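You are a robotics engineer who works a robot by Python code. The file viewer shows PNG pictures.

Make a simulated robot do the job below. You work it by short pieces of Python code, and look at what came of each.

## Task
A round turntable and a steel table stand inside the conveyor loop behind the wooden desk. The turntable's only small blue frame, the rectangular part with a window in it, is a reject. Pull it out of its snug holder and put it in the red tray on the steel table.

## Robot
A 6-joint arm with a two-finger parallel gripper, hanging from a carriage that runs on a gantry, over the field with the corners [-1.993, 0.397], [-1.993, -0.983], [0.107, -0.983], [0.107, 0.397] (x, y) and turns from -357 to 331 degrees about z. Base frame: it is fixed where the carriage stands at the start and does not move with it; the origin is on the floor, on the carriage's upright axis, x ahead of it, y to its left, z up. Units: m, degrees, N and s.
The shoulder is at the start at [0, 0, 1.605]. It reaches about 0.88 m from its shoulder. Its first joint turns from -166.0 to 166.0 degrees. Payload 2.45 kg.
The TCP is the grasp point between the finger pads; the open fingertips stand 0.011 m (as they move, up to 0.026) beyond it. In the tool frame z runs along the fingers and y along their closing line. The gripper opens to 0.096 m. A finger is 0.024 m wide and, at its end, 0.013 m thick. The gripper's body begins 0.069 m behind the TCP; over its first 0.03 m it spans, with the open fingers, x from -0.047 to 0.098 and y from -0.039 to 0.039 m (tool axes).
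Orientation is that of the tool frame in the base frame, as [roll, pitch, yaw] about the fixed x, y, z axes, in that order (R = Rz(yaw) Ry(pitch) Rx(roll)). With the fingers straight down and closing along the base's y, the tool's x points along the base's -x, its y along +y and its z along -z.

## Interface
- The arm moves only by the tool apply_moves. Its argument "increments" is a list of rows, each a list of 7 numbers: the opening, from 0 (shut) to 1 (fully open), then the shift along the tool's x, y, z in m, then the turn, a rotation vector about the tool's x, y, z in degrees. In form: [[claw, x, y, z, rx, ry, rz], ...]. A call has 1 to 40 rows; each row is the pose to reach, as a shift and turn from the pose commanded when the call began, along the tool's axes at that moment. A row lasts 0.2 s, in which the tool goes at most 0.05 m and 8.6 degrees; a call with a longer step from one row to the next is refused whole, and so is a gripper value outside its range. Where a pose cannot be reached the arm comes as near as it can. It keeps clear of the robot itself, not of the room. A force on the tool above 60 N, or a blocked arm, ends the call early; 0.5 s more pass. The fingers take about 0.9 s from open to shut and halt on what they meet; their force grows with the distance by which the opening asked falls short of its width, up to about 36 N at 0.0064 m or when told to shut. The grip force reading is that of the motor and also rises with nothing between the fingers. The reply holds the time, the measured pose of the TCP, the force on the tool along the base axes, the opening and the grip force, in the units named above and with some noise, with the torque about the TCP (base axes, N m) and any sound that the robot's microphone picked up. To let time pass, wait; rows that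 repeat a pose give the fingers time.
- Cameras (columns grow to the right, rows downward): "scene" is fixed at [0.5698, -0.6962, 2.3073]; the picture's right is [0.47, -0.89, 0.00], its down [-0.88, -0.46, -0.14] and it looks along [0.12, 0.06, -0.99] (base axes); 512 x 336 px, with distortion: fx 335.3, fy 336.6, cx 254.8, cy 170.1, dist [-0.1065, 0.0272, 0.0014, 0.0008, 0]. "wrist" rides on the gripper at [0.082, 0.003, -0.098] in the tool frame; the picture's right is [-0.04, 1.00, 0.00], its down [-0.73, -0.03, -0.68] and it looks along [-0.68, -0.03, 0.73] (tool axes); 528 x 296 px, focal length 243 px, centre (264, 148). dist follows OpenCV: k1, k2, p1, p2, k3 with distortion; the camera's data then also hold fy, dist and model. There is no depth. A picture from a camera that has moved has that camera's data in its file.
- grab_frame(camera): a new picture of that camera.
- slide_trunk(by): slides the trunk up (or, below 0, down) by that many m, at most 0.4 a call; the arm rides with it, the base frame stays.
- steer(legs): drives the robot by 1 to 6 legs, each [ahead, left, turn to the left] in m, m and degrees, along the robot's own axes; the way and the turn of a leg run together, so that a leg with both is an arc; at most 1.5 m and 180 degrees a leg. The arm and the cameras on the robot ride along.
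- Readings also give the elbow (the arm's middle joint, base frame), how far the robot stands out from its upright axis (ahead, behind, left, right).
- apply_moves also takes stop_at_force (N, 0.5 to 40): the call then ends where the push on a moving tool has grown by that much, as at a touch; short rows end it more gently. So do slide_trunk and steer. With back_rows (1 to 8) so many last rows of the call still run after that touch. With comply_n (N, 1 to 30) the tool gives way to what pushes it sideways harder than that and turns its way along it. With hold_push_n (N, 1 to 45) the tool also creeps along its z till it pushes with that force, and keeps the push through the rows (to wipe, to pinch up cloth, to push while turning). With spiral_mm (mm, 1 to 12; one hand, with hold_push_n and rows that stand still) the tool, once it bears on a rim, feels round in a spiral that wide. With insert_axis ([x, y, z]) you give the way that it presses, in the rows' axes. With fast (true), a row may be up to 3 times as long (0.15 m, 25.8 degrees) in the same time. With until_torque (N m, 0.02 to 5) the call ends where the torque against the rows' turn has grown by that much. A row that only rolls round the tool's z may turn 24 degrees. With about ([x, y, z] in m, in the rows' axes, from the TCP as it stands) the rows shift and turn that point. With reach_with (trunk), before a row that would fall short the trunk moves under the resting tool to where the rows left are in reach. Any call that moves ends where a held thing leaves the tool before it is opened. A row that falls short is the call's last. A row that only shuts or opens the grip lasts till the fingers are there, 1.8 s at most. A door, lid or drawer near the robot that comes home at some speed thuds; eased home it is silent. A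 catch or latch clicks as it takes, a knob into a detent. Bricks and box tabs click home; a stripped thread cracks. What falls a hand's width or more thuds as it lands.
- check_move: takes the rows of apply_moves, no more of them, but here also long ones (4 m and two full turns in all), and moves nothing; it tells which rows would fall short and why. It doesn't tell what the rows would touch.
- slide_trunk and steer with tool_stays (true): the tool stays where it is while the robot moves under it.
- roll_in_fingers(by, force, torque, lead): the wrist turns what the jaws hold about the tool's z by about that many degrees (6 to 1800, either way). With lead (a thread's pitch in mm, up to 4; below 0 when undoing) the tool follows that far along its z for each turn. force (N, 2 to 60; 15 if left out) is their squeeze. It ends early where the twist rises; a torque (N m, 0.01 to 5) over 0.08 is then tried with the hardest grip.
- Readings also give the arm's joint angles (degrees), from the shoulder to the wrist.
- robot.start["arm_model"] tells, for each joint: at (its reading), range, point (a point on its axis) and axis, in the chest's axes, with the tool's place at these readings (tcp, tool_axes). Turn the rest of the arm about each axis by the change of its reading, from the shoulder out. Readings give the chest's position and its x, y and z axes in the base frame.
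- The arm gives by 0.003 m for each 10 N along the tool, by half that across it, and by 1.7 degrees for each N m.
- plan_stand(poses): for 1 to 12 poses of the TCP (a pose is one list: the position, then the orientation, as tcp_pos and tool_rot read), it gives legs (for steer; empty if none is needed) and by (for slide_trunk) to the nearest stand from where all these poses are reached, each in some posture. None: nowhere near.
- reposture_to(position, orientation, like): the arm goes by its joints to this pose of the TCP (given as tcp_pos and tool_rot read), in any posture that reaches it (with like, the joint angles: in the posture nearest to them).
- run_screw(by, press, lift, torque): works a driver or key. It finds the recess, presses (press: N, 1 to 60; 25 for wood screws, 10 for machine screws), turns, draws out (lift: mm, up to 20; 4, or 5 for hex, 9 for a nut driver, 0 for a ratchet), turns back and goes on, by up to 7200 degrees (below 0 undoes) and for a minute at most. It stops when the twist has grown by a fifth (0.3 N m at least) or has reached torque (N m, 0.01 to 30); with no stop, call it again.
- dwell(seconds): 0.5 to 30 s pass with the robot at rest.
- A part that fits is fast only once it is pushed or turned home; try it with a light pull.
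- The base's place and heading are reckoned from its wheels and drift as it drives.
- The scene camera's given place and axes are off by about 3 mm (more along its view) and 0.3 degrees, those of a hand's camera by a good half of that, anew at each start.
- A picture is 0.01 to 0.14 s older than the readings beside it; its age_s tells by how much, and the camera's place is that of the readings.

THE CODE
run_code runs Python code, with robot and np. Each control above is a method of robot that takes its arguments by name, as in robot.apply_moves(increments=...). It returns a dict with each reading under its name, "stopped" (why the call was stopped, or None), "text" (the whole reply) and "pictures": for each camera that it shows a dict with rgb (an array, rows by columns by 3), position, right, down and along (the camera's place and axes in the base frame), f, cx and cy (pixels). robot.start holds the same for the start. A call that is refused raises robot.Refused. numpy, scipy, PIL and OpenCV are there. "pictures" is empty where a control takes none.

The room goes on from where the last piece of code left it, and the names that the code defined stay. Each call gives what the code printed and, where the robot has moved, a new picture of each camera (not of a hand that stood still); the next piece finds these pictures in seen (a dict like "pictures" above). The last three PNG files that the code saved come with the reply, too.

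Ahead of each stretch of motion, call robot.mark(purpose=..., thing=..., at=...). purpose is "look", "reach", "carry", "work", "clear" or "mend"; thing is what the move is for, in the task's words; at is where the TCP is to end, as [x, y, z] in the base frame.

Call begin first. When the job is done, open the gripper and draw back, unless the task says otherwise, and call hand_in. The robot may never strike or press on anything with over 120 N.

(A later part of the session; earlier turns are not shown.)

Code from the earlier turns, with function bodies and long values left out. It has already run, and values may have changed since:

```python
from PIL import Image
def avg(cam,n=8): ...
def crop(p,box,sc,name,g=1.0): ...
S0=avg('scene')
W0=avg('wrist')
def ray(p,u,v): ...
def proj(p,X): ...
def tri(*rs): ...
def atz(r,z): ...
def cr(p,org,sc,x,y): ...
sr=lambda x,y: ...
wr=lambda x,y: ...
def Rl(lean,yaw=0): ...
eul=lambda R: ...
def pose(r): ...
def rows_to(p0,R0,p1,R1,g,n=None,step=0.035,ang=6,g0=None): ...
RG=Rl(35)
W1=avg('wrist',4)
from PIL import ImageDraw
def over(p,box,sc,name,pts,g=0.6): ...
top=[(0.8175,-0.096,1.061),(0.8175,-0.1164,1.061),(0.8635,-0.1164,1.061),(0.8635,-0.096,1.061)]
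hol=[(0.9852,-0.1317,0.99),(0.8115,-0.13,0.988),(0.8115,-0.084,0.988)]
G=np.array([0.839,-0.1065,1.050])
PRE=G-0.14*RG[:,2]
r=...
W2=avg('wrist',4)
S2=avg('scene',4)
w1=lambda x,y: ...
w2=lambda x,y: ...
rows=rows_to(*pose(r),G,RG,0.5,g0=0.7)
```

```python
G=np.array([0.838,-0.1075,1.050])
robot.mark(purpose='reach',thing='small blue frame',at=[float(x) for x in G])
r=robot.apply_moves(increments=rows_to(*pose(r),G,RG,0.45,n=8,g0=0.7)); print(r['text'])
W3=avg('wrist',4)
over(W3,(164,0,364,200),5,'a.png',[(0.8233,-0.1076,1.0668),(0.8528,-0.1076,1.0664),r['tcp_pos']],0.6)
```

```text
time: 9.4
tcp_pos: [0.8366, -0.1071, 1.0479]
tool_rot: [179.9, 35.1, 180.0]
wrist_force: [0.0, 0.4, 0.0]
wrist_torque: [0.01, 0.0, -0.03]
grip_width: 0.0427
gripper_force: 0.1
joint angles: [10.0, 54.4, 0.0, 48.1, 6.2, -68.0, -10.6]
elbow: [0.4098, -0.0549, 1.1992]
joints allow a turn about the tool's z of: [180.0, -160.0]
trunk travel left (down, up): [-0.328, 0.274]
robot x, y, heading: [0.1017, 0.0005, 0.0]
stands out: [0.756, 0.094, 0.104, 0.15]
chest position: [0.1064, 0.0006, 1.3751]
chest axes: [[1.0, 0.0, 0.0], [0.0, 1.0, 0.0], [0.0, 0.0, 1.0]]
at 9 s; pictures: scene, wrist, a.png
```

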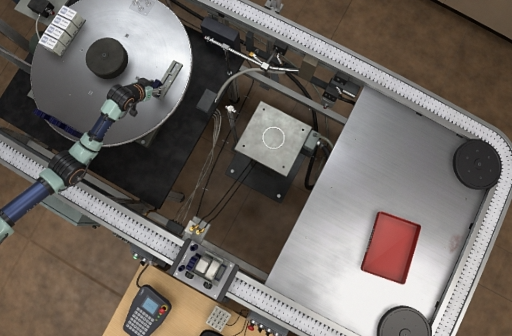

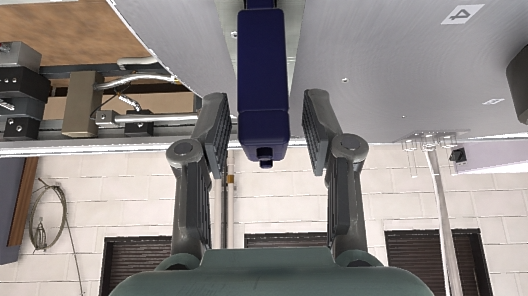

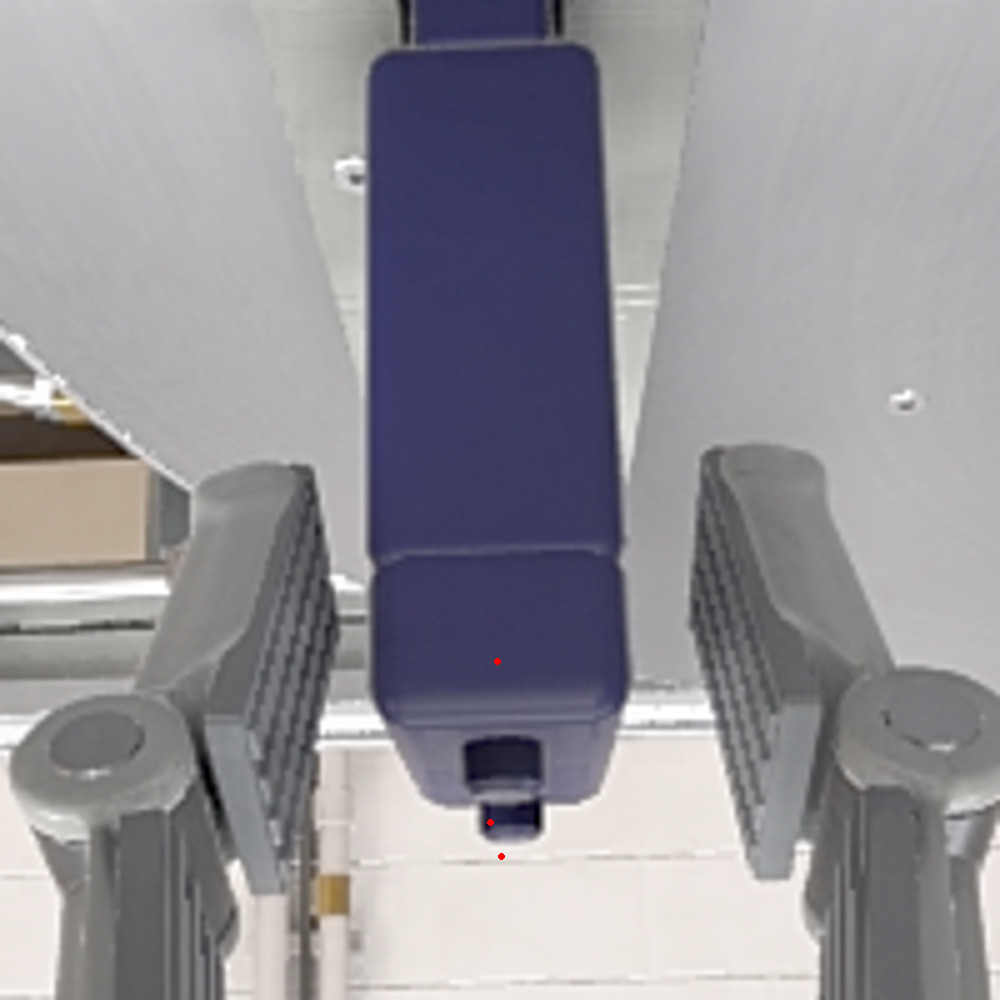

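```python
r=robot.apply_moves(increments=[[0.3,0,-0.001,0,0,0,0],[0,0,-0.001,0,0,0,0]]); print(r['text'])
W4=avg('wrist',4); PG,RGm=pose(r)
over(W4,(164,0,364,200),5,'a.png',[r['tcp_pos']],0.6)
```

```text
time: 10.2
tcp_pos: [0.8365, -0.1087, 1.0478]
tool_rot: [-180.0, 35.1, 180.0]
wrist_force: [0.2, 0.1, 0.2]
wrist_torque: [0.02, 0.01, -0.01]
grip_width: 0.0239
gripper_force: 36.5
joint angles: [10.1, 54.3, 0.0, 48.3, 6.3, -68.0, -10.7]
elbow: [0.4093, -0.0562, 1.1992]
joints allow a turn about the tool's z of: [180.0, -160.0]
trunk travel left (down, up): [-0.328, 0.274]
robot x, y, heading: [0.1017, 0.0005, 0.0]
stands out: [0.756, 0.094, 0.104, 0.152]
chest position: [0.1064, 0.0006, 1.3751]
chest axes: [[1.0, 0.0, 0.0], [0.0, 1.0, 0.0], [0.0, 0.0, 1.0]]
at 10 s; pictures: scene, wrist, a.png
```

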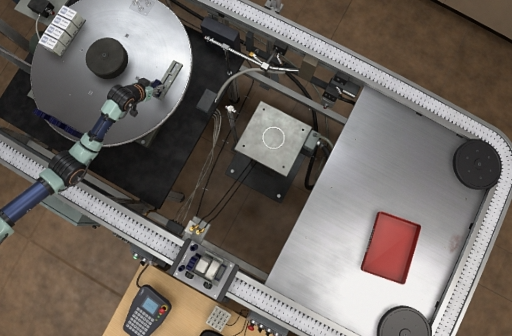

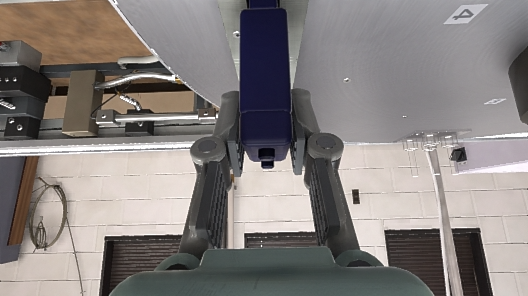

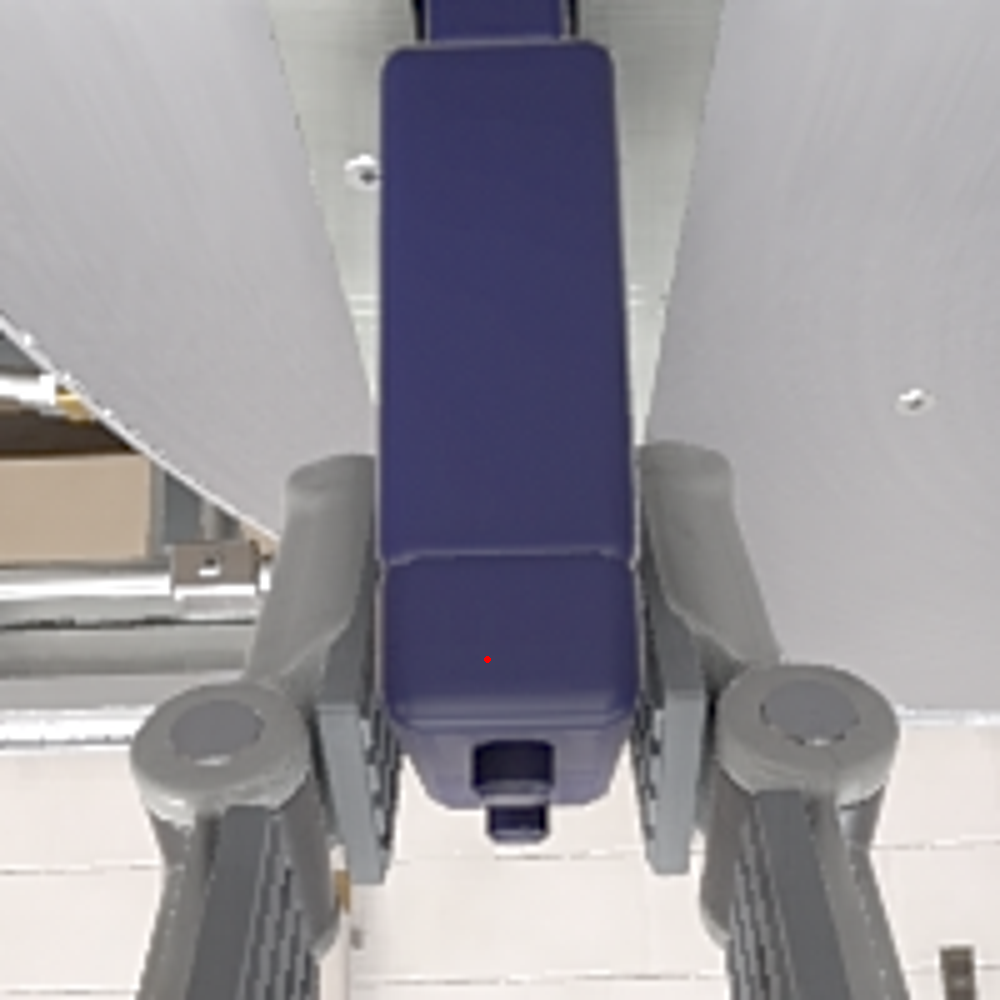

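```python
robot.mark(purpose='work',thing='small blue frame',at=[float(x) for x in PG+[0,0,0.04]])
up=RGm.T@np.array([0,0,1.])
rows=[[0]+[float(x) for x in up*h]+[0,0,0] for h in np.linspace(0.004,0.04,10)]
r=robot.apply_moves(increments=rows,stop_at_force=35); print(r['text'])
W5=avg('wrist',4)
over(W5,(164,0,364,200),5,'a.png',[r['tcp_pos']],0.6)
```

```text
time: 12.6
tcp_pos: [0.8368, -0.108, 1.0871]
tool_rot: [-180.0, 35.1, 180.0]
wrist_force: [-0.6, 0.2, 0.1]
wrist_torque: [-0.05, 0.02, -0.03]
grip_width: 0.0239
gripper_force: 36.2
joint angles: [10.1, 55.8, 0.0, 52.8, 6.0, -74.0, -10.1]
elbow: [0.4151, -0.0557, 1.2064]
joints allow a turn about the tool's z of: [180.0, -160.0]
trunk travel left (down, up): [-0.328, 0.274]
robot x, y, heading: [0.1017, 0.0005, 0.0]
stands out: [0.756, 0.094, 0.104, 0.151]
chest position: [0.1065, 0.0006, 1.3751]
chest axes: [[1.0, 0.0, 0.0], [0.0, 1.0, 0.0], [0.0, 0.0, 1.0]]
at 13 s; pictures: scene, wrist, a.png
```

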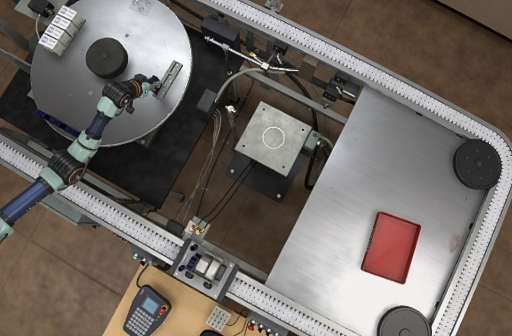

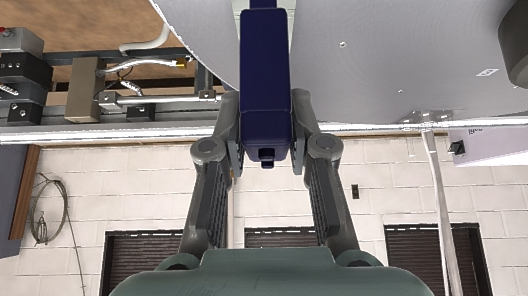

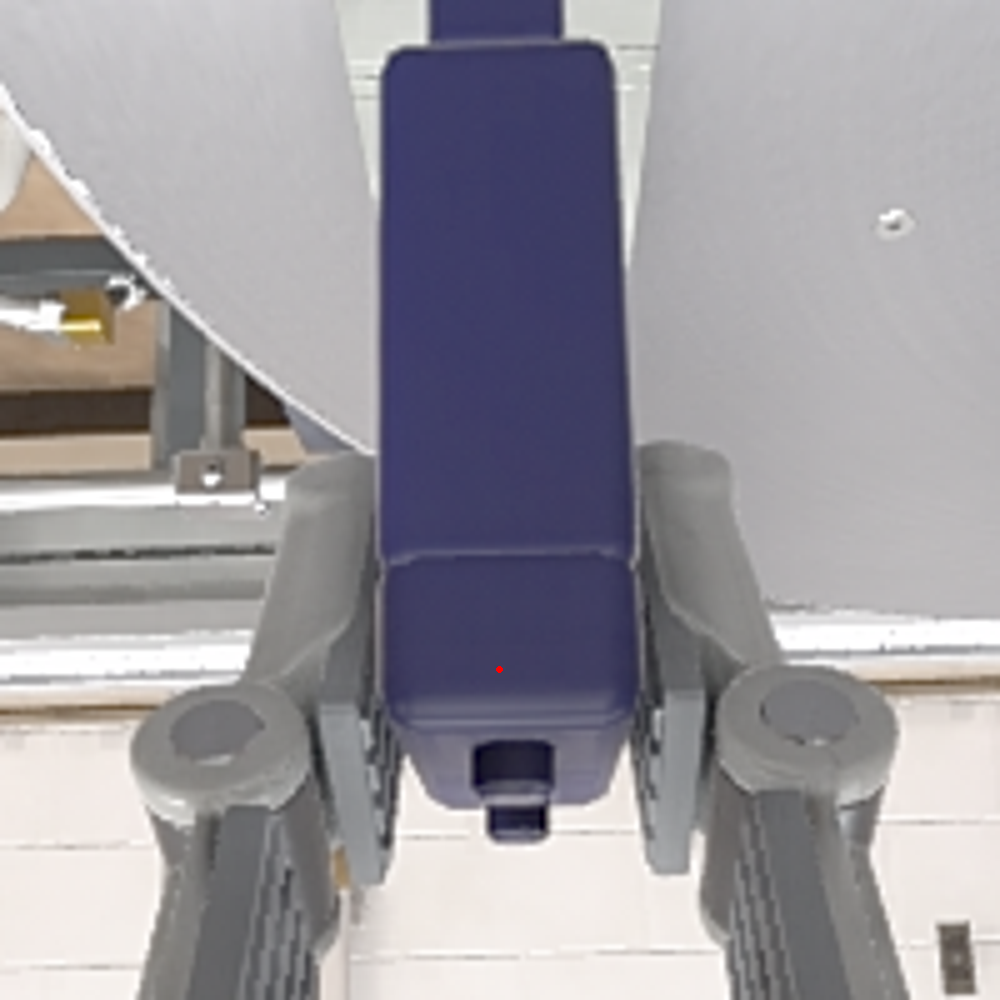

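```python
S5=avg('scene',8)
crop(S5,(130,45,210,115),12,'a.png',0.6)
for z in (1.012,1.03): print(z,[( (proj(S5,(x,-0.115,z))+.5-[130,45])*12).round() for x in (0.816,0.86)])
```

```text
1.012 [array([330., 604.]), array([395., 495.])]
1.03 [array([315., 585.]), array([381., 475.])]
at 13 s; pictures: a.png
```

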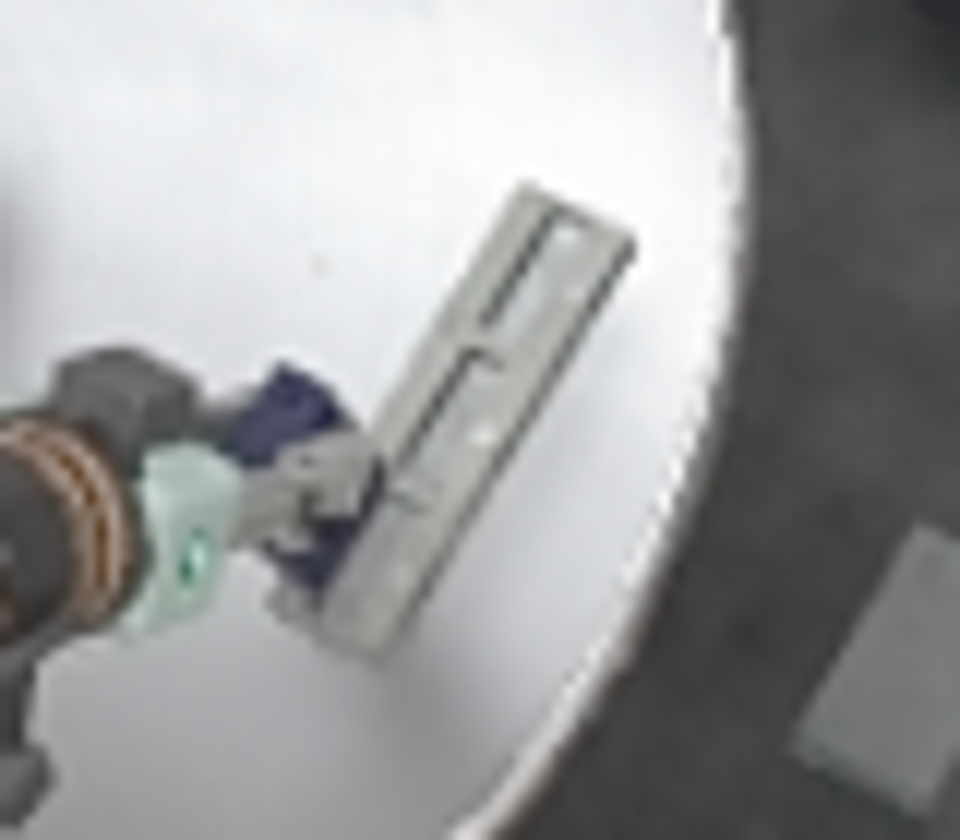

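```python
robot.mark(purpose='carry',thing='small blue frame',at=[0.715,-1.25,0.967])
r=robot.slide_trunk(by=0.08); print(r['stopped'],r['tcp_pos'],r['elbow'],r['grip_width'])
if not r['stopped']:
    r=robot.steer(legs=[[0,-0.975,0]]); print(r['text'])
W6=avg('wrist',4);S6=avg('scene',6)
crop(S6,(270,170,470,336),5,'a.png',0.8)
crop(W6,(0,0,528,296),3,'b.png',0.8)
```

```text
None [0.8365, -0.1066, 1.1678] [0.4147, -0.055, 1.2867] 0.0239
time: 19.2
tcp_pos: [0.8391, -1.0714, 1.1682]
tool_rot: [-179.9, 35.0, -179.3]
wrist_force: [0.4, -0.3, 0.2]
wrist_torque: [-0.03, 0.0, 0.01]
grip_width: 0.0239
gripper_force: 36.3
joint angles: [10.1, 55.9, 0.0, 52.7, 6.0, -74.0, -10.0]
elbow: [0.4152, -1.0231, 1.2889]
trunk travel left (down, up): [-0.409, 0.193]
robot x, y, heading: [0.1045, -0.9727, 0.7]
stands out: [0.756, 0.094, 0.104, 0.151]
chest position: [0.1078, -0.9705, 1.4554]
chest axes: [[1.0, 0.0093, 0.0], [-0.0093, 1.0, 0.0001], [0.0, -0.0001, 1.0]]
at 19 s; pictures: scene, wrist, a.png, b.png
```

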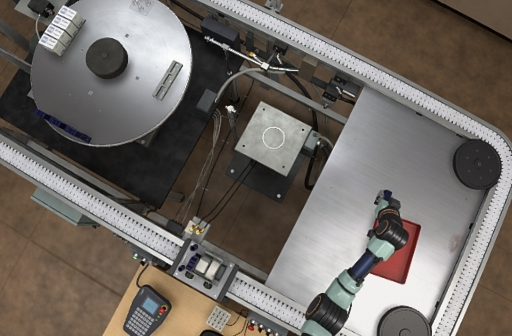

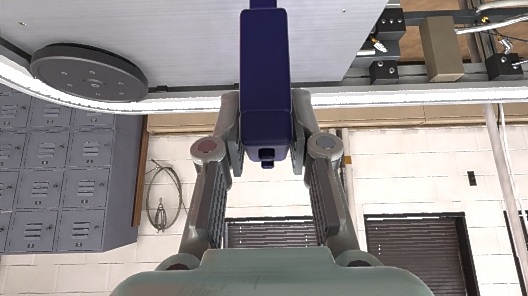

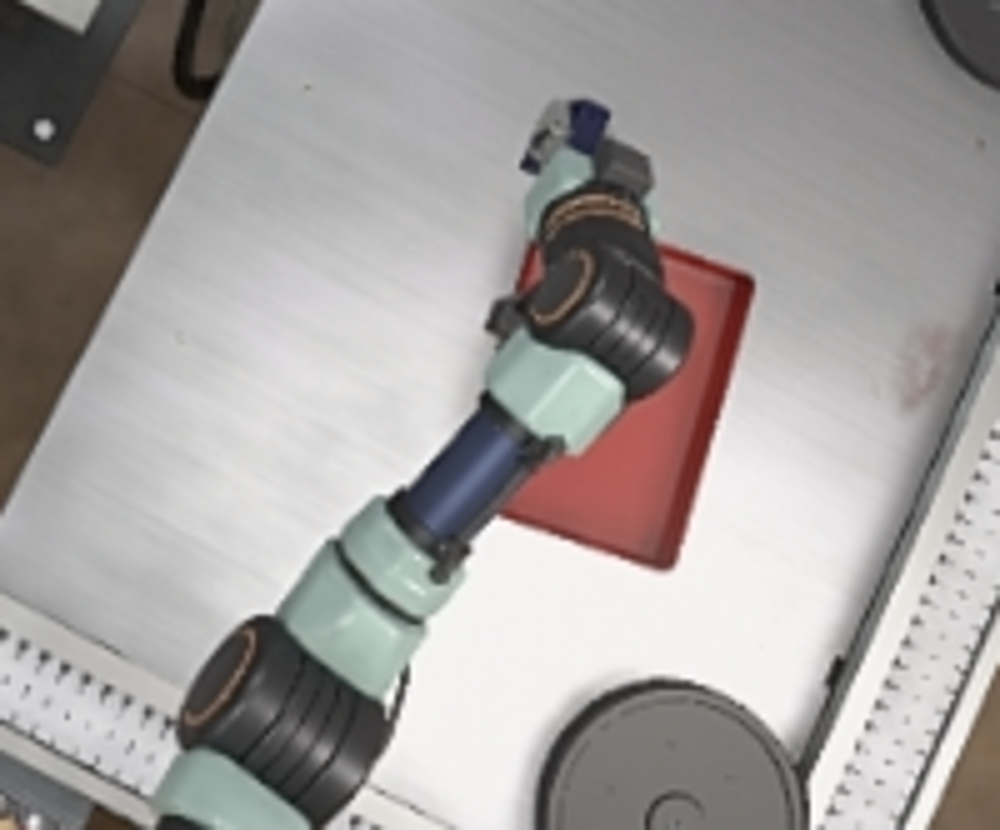

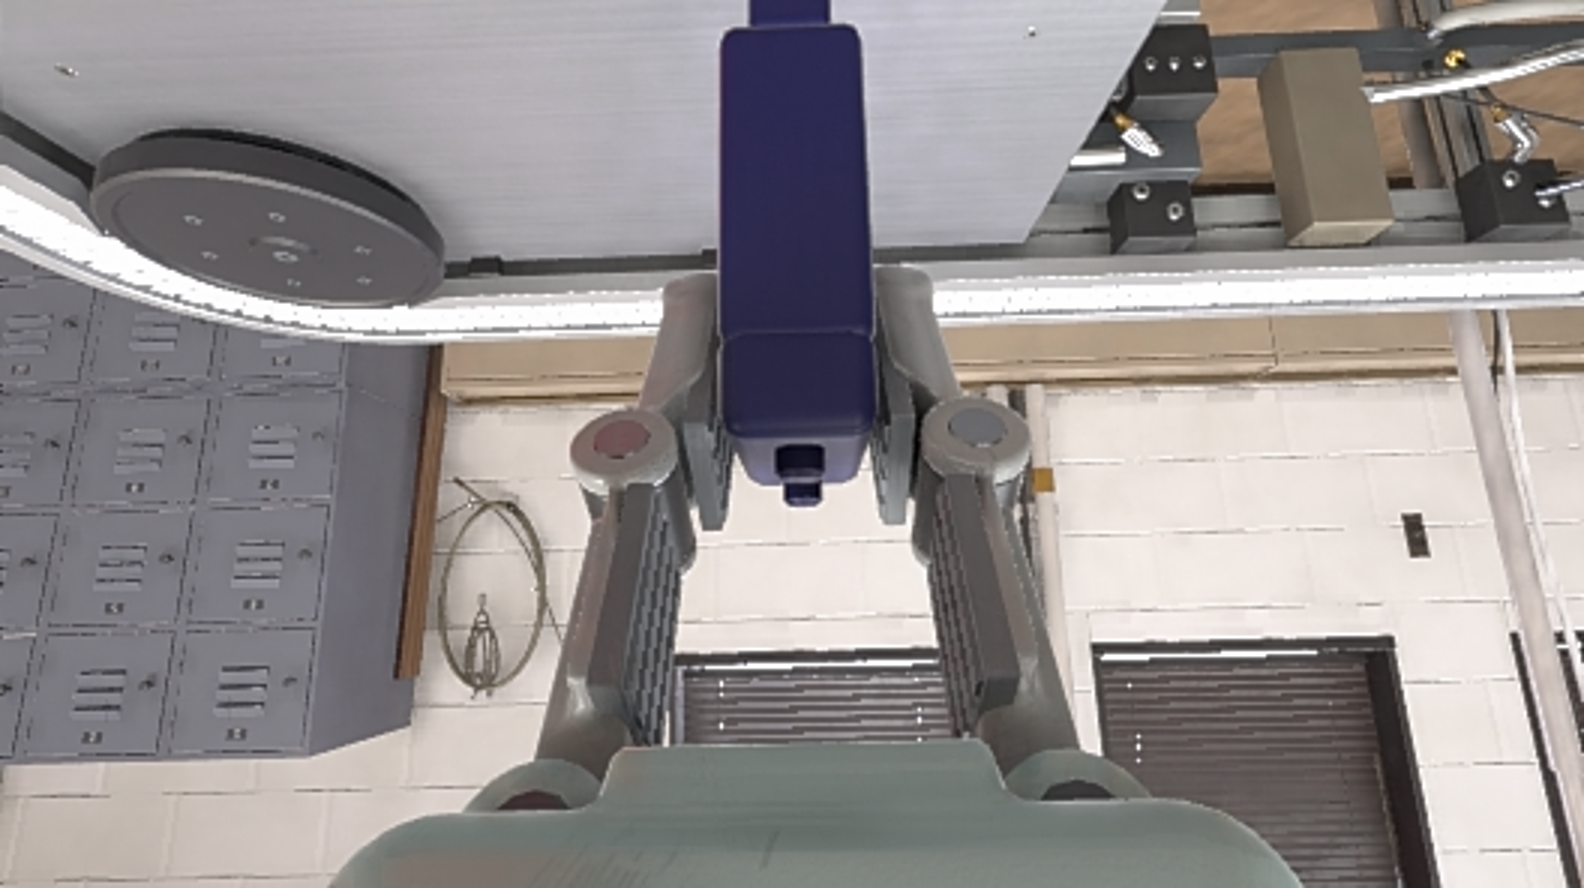

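```python
w6=lambda x,y:cr(W6,(0,0),3,x,y); s6=lambda x,y:cr(S6,(270,170),5,x,y)
print(tri(w6(1032,32),s6(308,88)),tri(w6(65,70),s6(981,144)),tri(w6(1027,241),cr(S0,(0,0),3,1092,262)))
print(tri(cr(W0,(0,120),6,329,609),s6(308,88)))
p,R=pose(r)
print('frame top predicted',((proj(S6,p+[0,0,0.013])+.5-[270,170])*5))
T=np.array([0.717,-1.25,0.0]); RT=Rl(35.1,-10)
for z in (1.0,0.95):
    print(robot.check_move(increments=rows_to(p,R,T+[0,0,z],RT,0))['text'])
```

```text
(array([ 0.8356, -0.9569,  1.0539]), [0.0655, 0.0655]) (array([ 1.0594, -1.4736,  0.9046]), [0.001, 0.001]) (array([ 1.304 , -0.8666,  0.8964]), [0.0052, 0.0052])
(array([ 0.8781, -0.8532,  0.9747]), [0.0877, 0.0877])
frame top predicted [597.45085006 136.58030747]
every row is in reach
every row is in reach
at 19 s; pictures: scene, wrist
```

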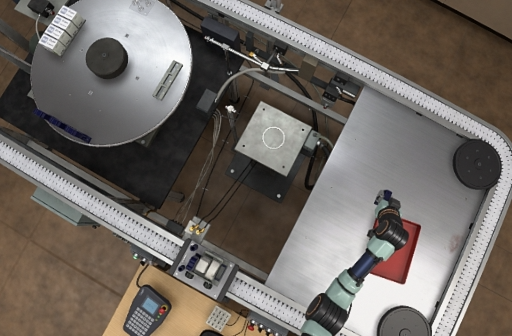

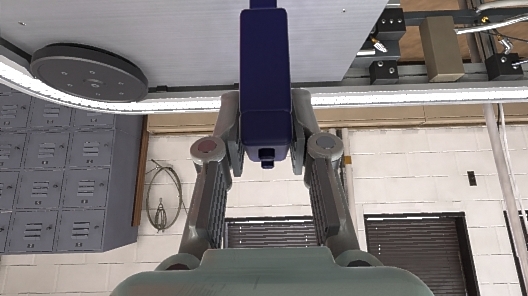

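```python
robot.mark(purpose='carry',thing='small blue frame',at=[0.717,-1.25,0.976])
r=robot.apply_moves(increments=rows_to(p,R,T+[0,0,1.0],RT,0)); print(r['text'])
if not r['stopped']:
    p,R=pose(r); dn=R.T@np.array([0,0,-1.])
    hs=[0.004,0.008,0.012]+list(np.arange(0.014,0.0441,0.002))
    r=robot.apply_moves(increments=[[0]+[float(x) for x in dn*h]+[0,0,0] for h in hs],stop_at_force=2.5); print(r['text'])
W7=avg('wrist',4);S7=avg('scene',6)
crop(S7,(310,190,450,310),7,'a.png',0.8)
crop(W7,(0,0,528,296),3,'b.png',0.8)
```

```text
time: 21.8
tcp_pos: [0.7183, -1.2499, 0.9988]
tool_rot: [-180.0, 35.1, 169.9]
wrist_force: [-0.7, 0.2, -0.8]
wrist_torque: [0.04, 0.01, -0.01]
grip_width: 0.0239
gripper_force: 36.2
joint angles: [28.4, 37.3, 0.0, 56.8, 11.5, -60.8, -20.4]
elbow: [0.3239, -1.0834, 1.1985]
joints allow a turn about the tool's z of: [190.0, -150.0]
trunk travel left (down, up): [-0.409, 0.193]
robot x, y, heading: [0.1045, -0.9729, 0.7]
stands out: [0.637, 0.096, 0.104, 0.321]
chest position: [0.1078, -0.9708, 1.4554]
chest axes: [[1.0, 0.0093, -0.0001], [-0.0093, 1.0, 0.0], [0.0001, 0.0, 1.0]]
time: 25.1
tcp_pos: [0.7168, -1.2507, 0.9711]
tool_rot: [-179.9, 35.1, 169.9]
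wrist_force: [-0.6, -0.1, 1.0]
wrist_torque: [-0.03, 0.0, -0.01]
grip_width: 0.0239
gripper_force: 36.0
joint angles: [28.5, 38.0, 0.0, 50.1, 12.3, -55.0, -21.9]
elbow: [0.3257, -1.0862, 1.2004]
joints allow a turn about the tool's z of: [190.0, -150.0]
trunk travel left (down, up): [-0.409, 0.193]
robot x, y, heading: [0.1045, -0.9729, 0.7]
stands out: [0.637, 0.097, 0.104, 0.322]
chest position: [0.1078, -0.9708, 1.4554]
chest axes: [[1.0, 0.0093, 0.0], [-0.0093, 1.0, 0.0], [0.0, 0.0, 1.0]]
stopped in row 14: the force on the tool changed by as much as was asked; the commanded pose now lies on the row's line, as far along as the tool got
at 25 s; pictures: scene, wrist, a.png, b.png
```

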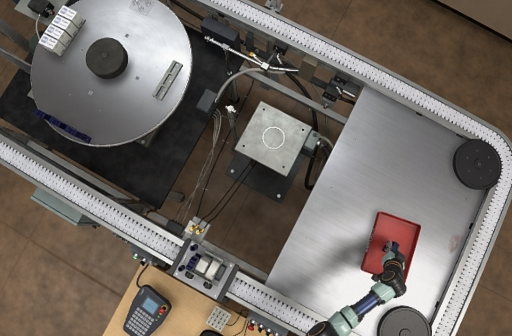

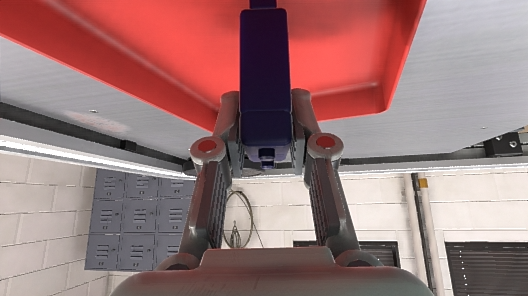

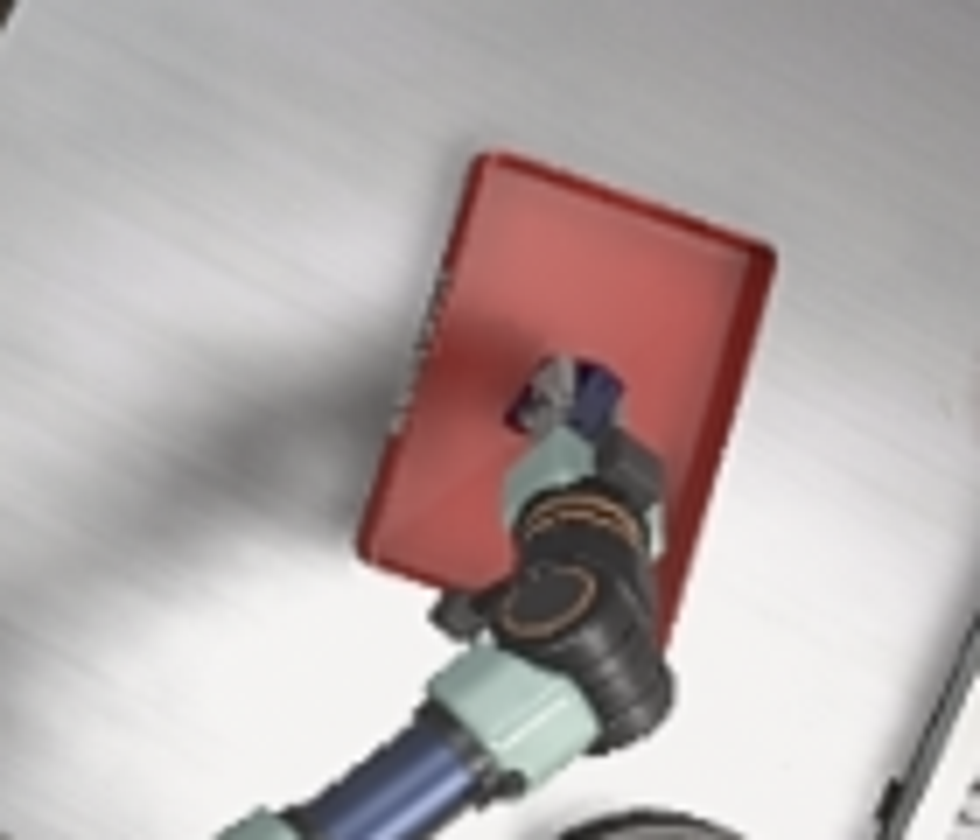

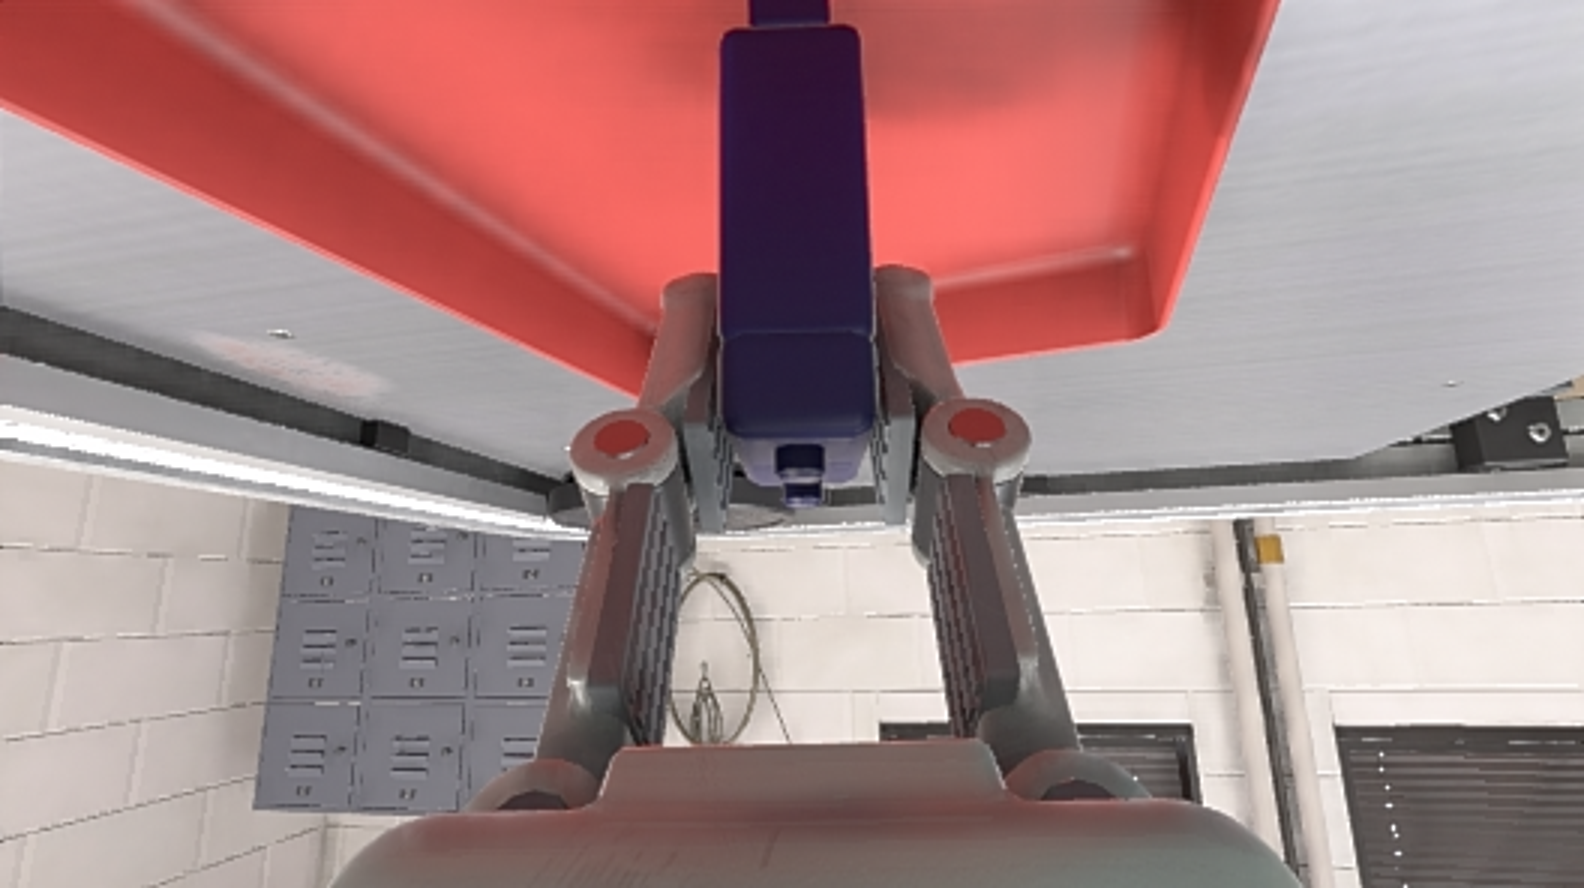

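```python
p,R=pose(r); E=p-0.16*R[:,2]
robot.mark(purpose='clear',thing='small blue frame',at=[float(x) for x in E])
rows=[[0.3,0,0,0,0,0,0],[0.55,0,0,0,0,0,0]]+rows_to(p,R,E,R,1.0,n=7,g0=0.55)
print(robot.check_move(increments=rows)['text'])
r=robot.apply_moves(increments=rows); print(r['text'])
W8=avg('wrist',4);S8=avg('scene',8)
crop(S8,(310,190,450,310),7,'a.png',0.8)
crop(S8,(0,0,512,336),3,'b.png',1)
crop({'rgb':np.abs(S8['rgb']-S0['rgb'])*3},(0,0,512,336),2,'c.png',1)
```

```text
every row is in reach
time: 28.0
tcp_pos: [0.6268, -1.2338, 1.1022]
tool_rot: [-179.9, 35.4, 170.0]
wrist_force: [-0.3, 0.0, -0.9]
wrist_torque: [0.04, 0.02, 0.0]
grip_width: 0.0956
gripper_force: 0.1
joint angles: [31.9, 25.4, 0.0, 96.9, 12.0, -88.7, -17.9]
elbow: [0.2636, -1.0683, 1.15]
joints allow a turn about the tool's z of: [190.0, -150.0]
trunk travel left (down, up): [-0.409, 0.193]
robot x, y, heading: [0.1046, -0.9729, 0.7]
stands out: [0.545, 0.095, 0.104, 0.333]
chest position: [0.1079, -0.9708, 1.4554]
chest axes: [[1.0, 0.0093, 0.0001], [-0.0093, 1.0, 0.0], [-0.0001, 0.0, 1.0]]
at 28 s; pictures: scene, wrist, a.png, b.png, c.png
```

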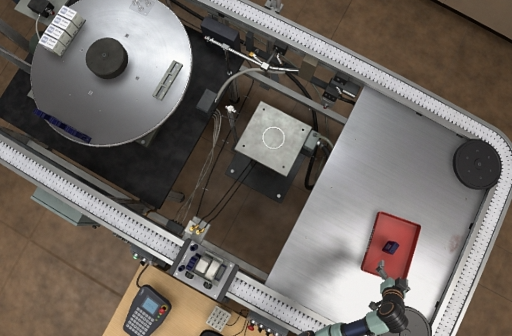

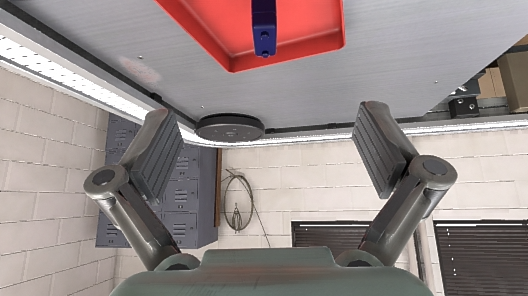

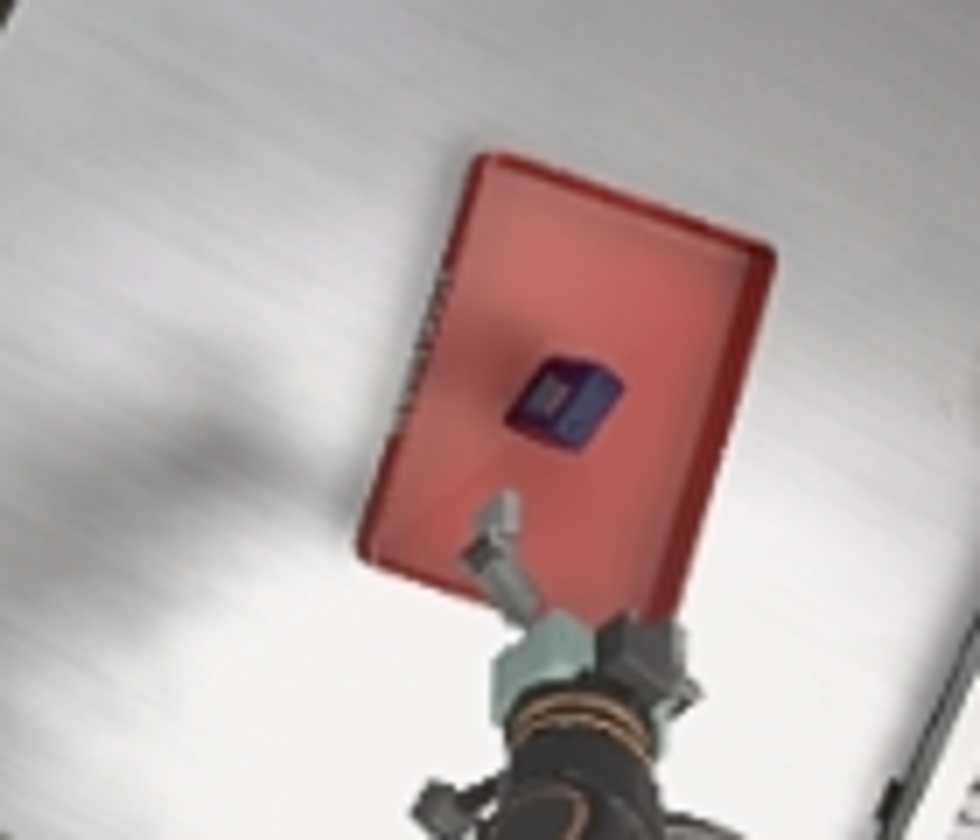

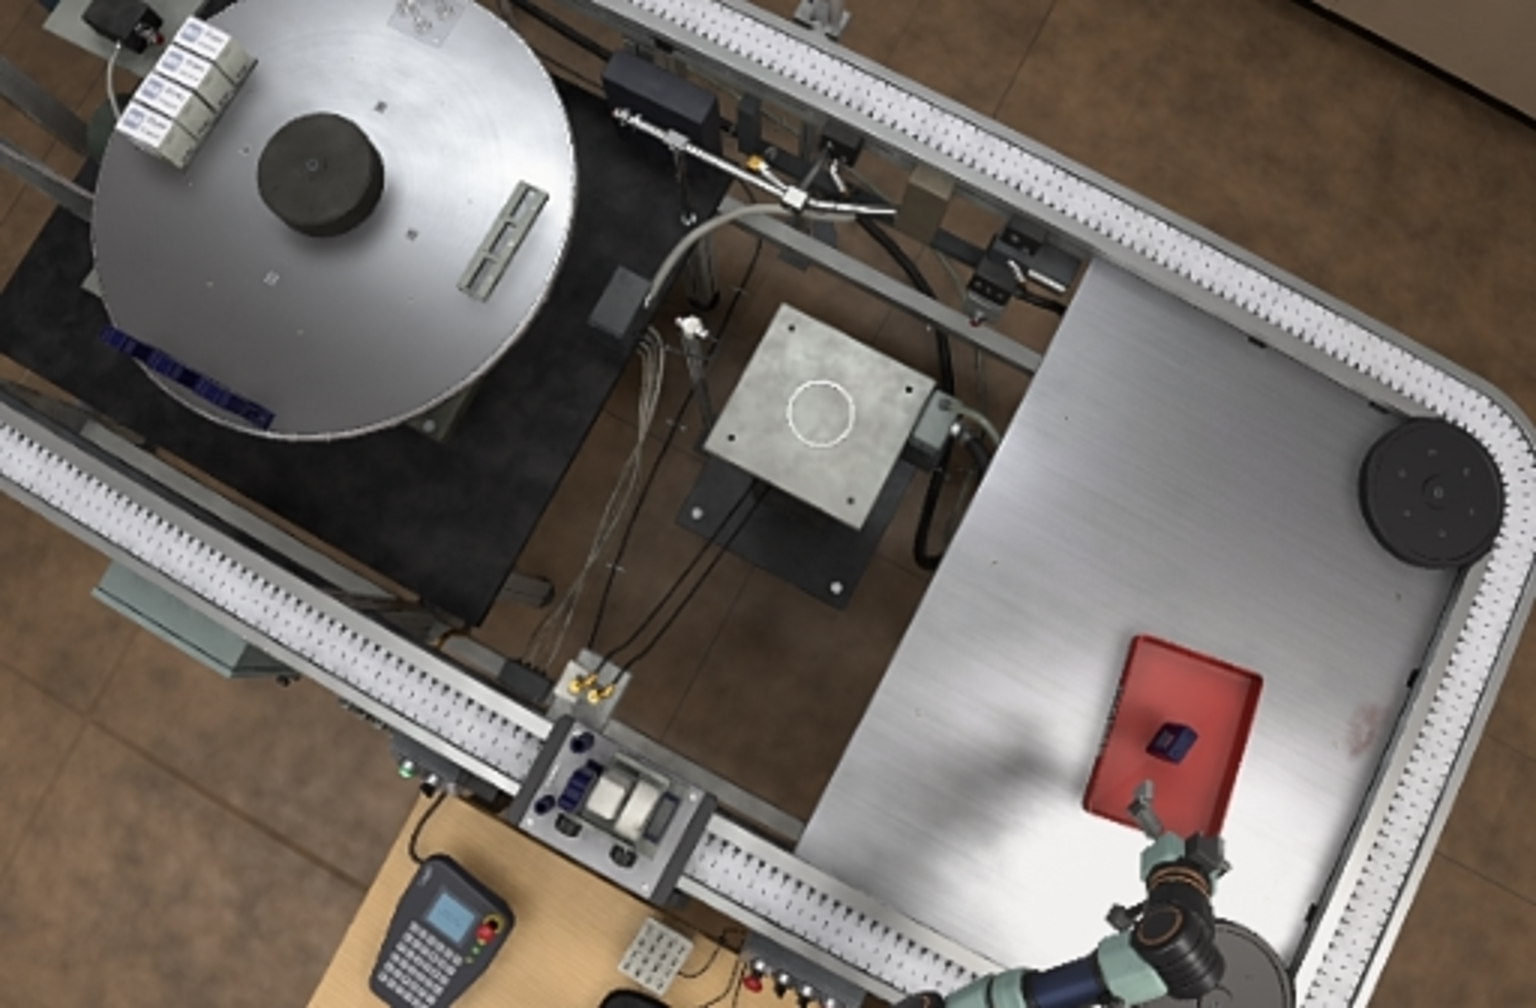

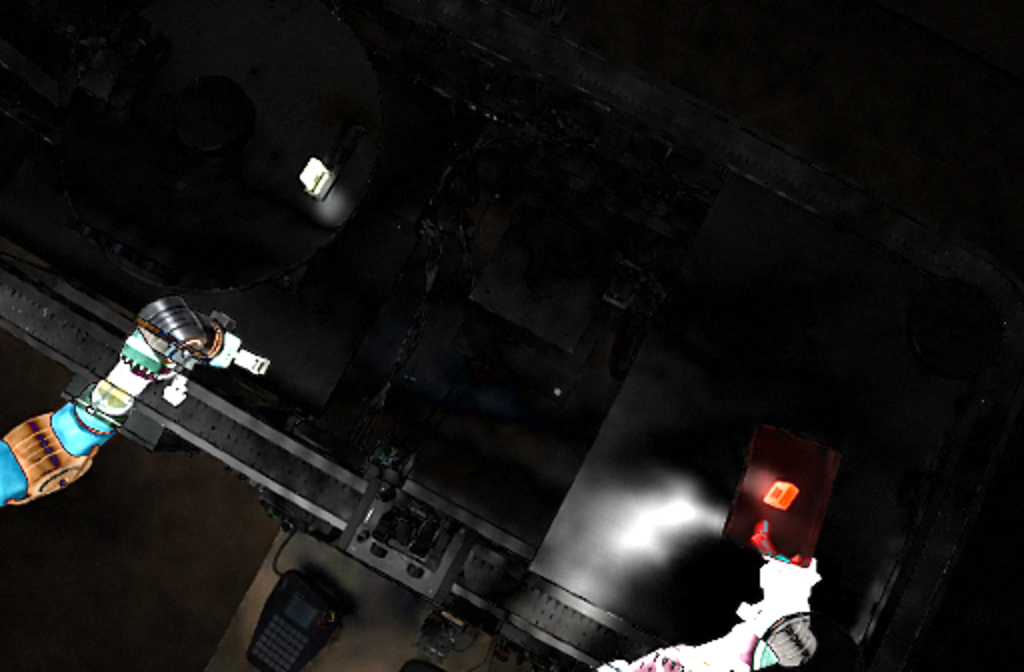

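Request:
hand_in()

```text
Handed in.
```

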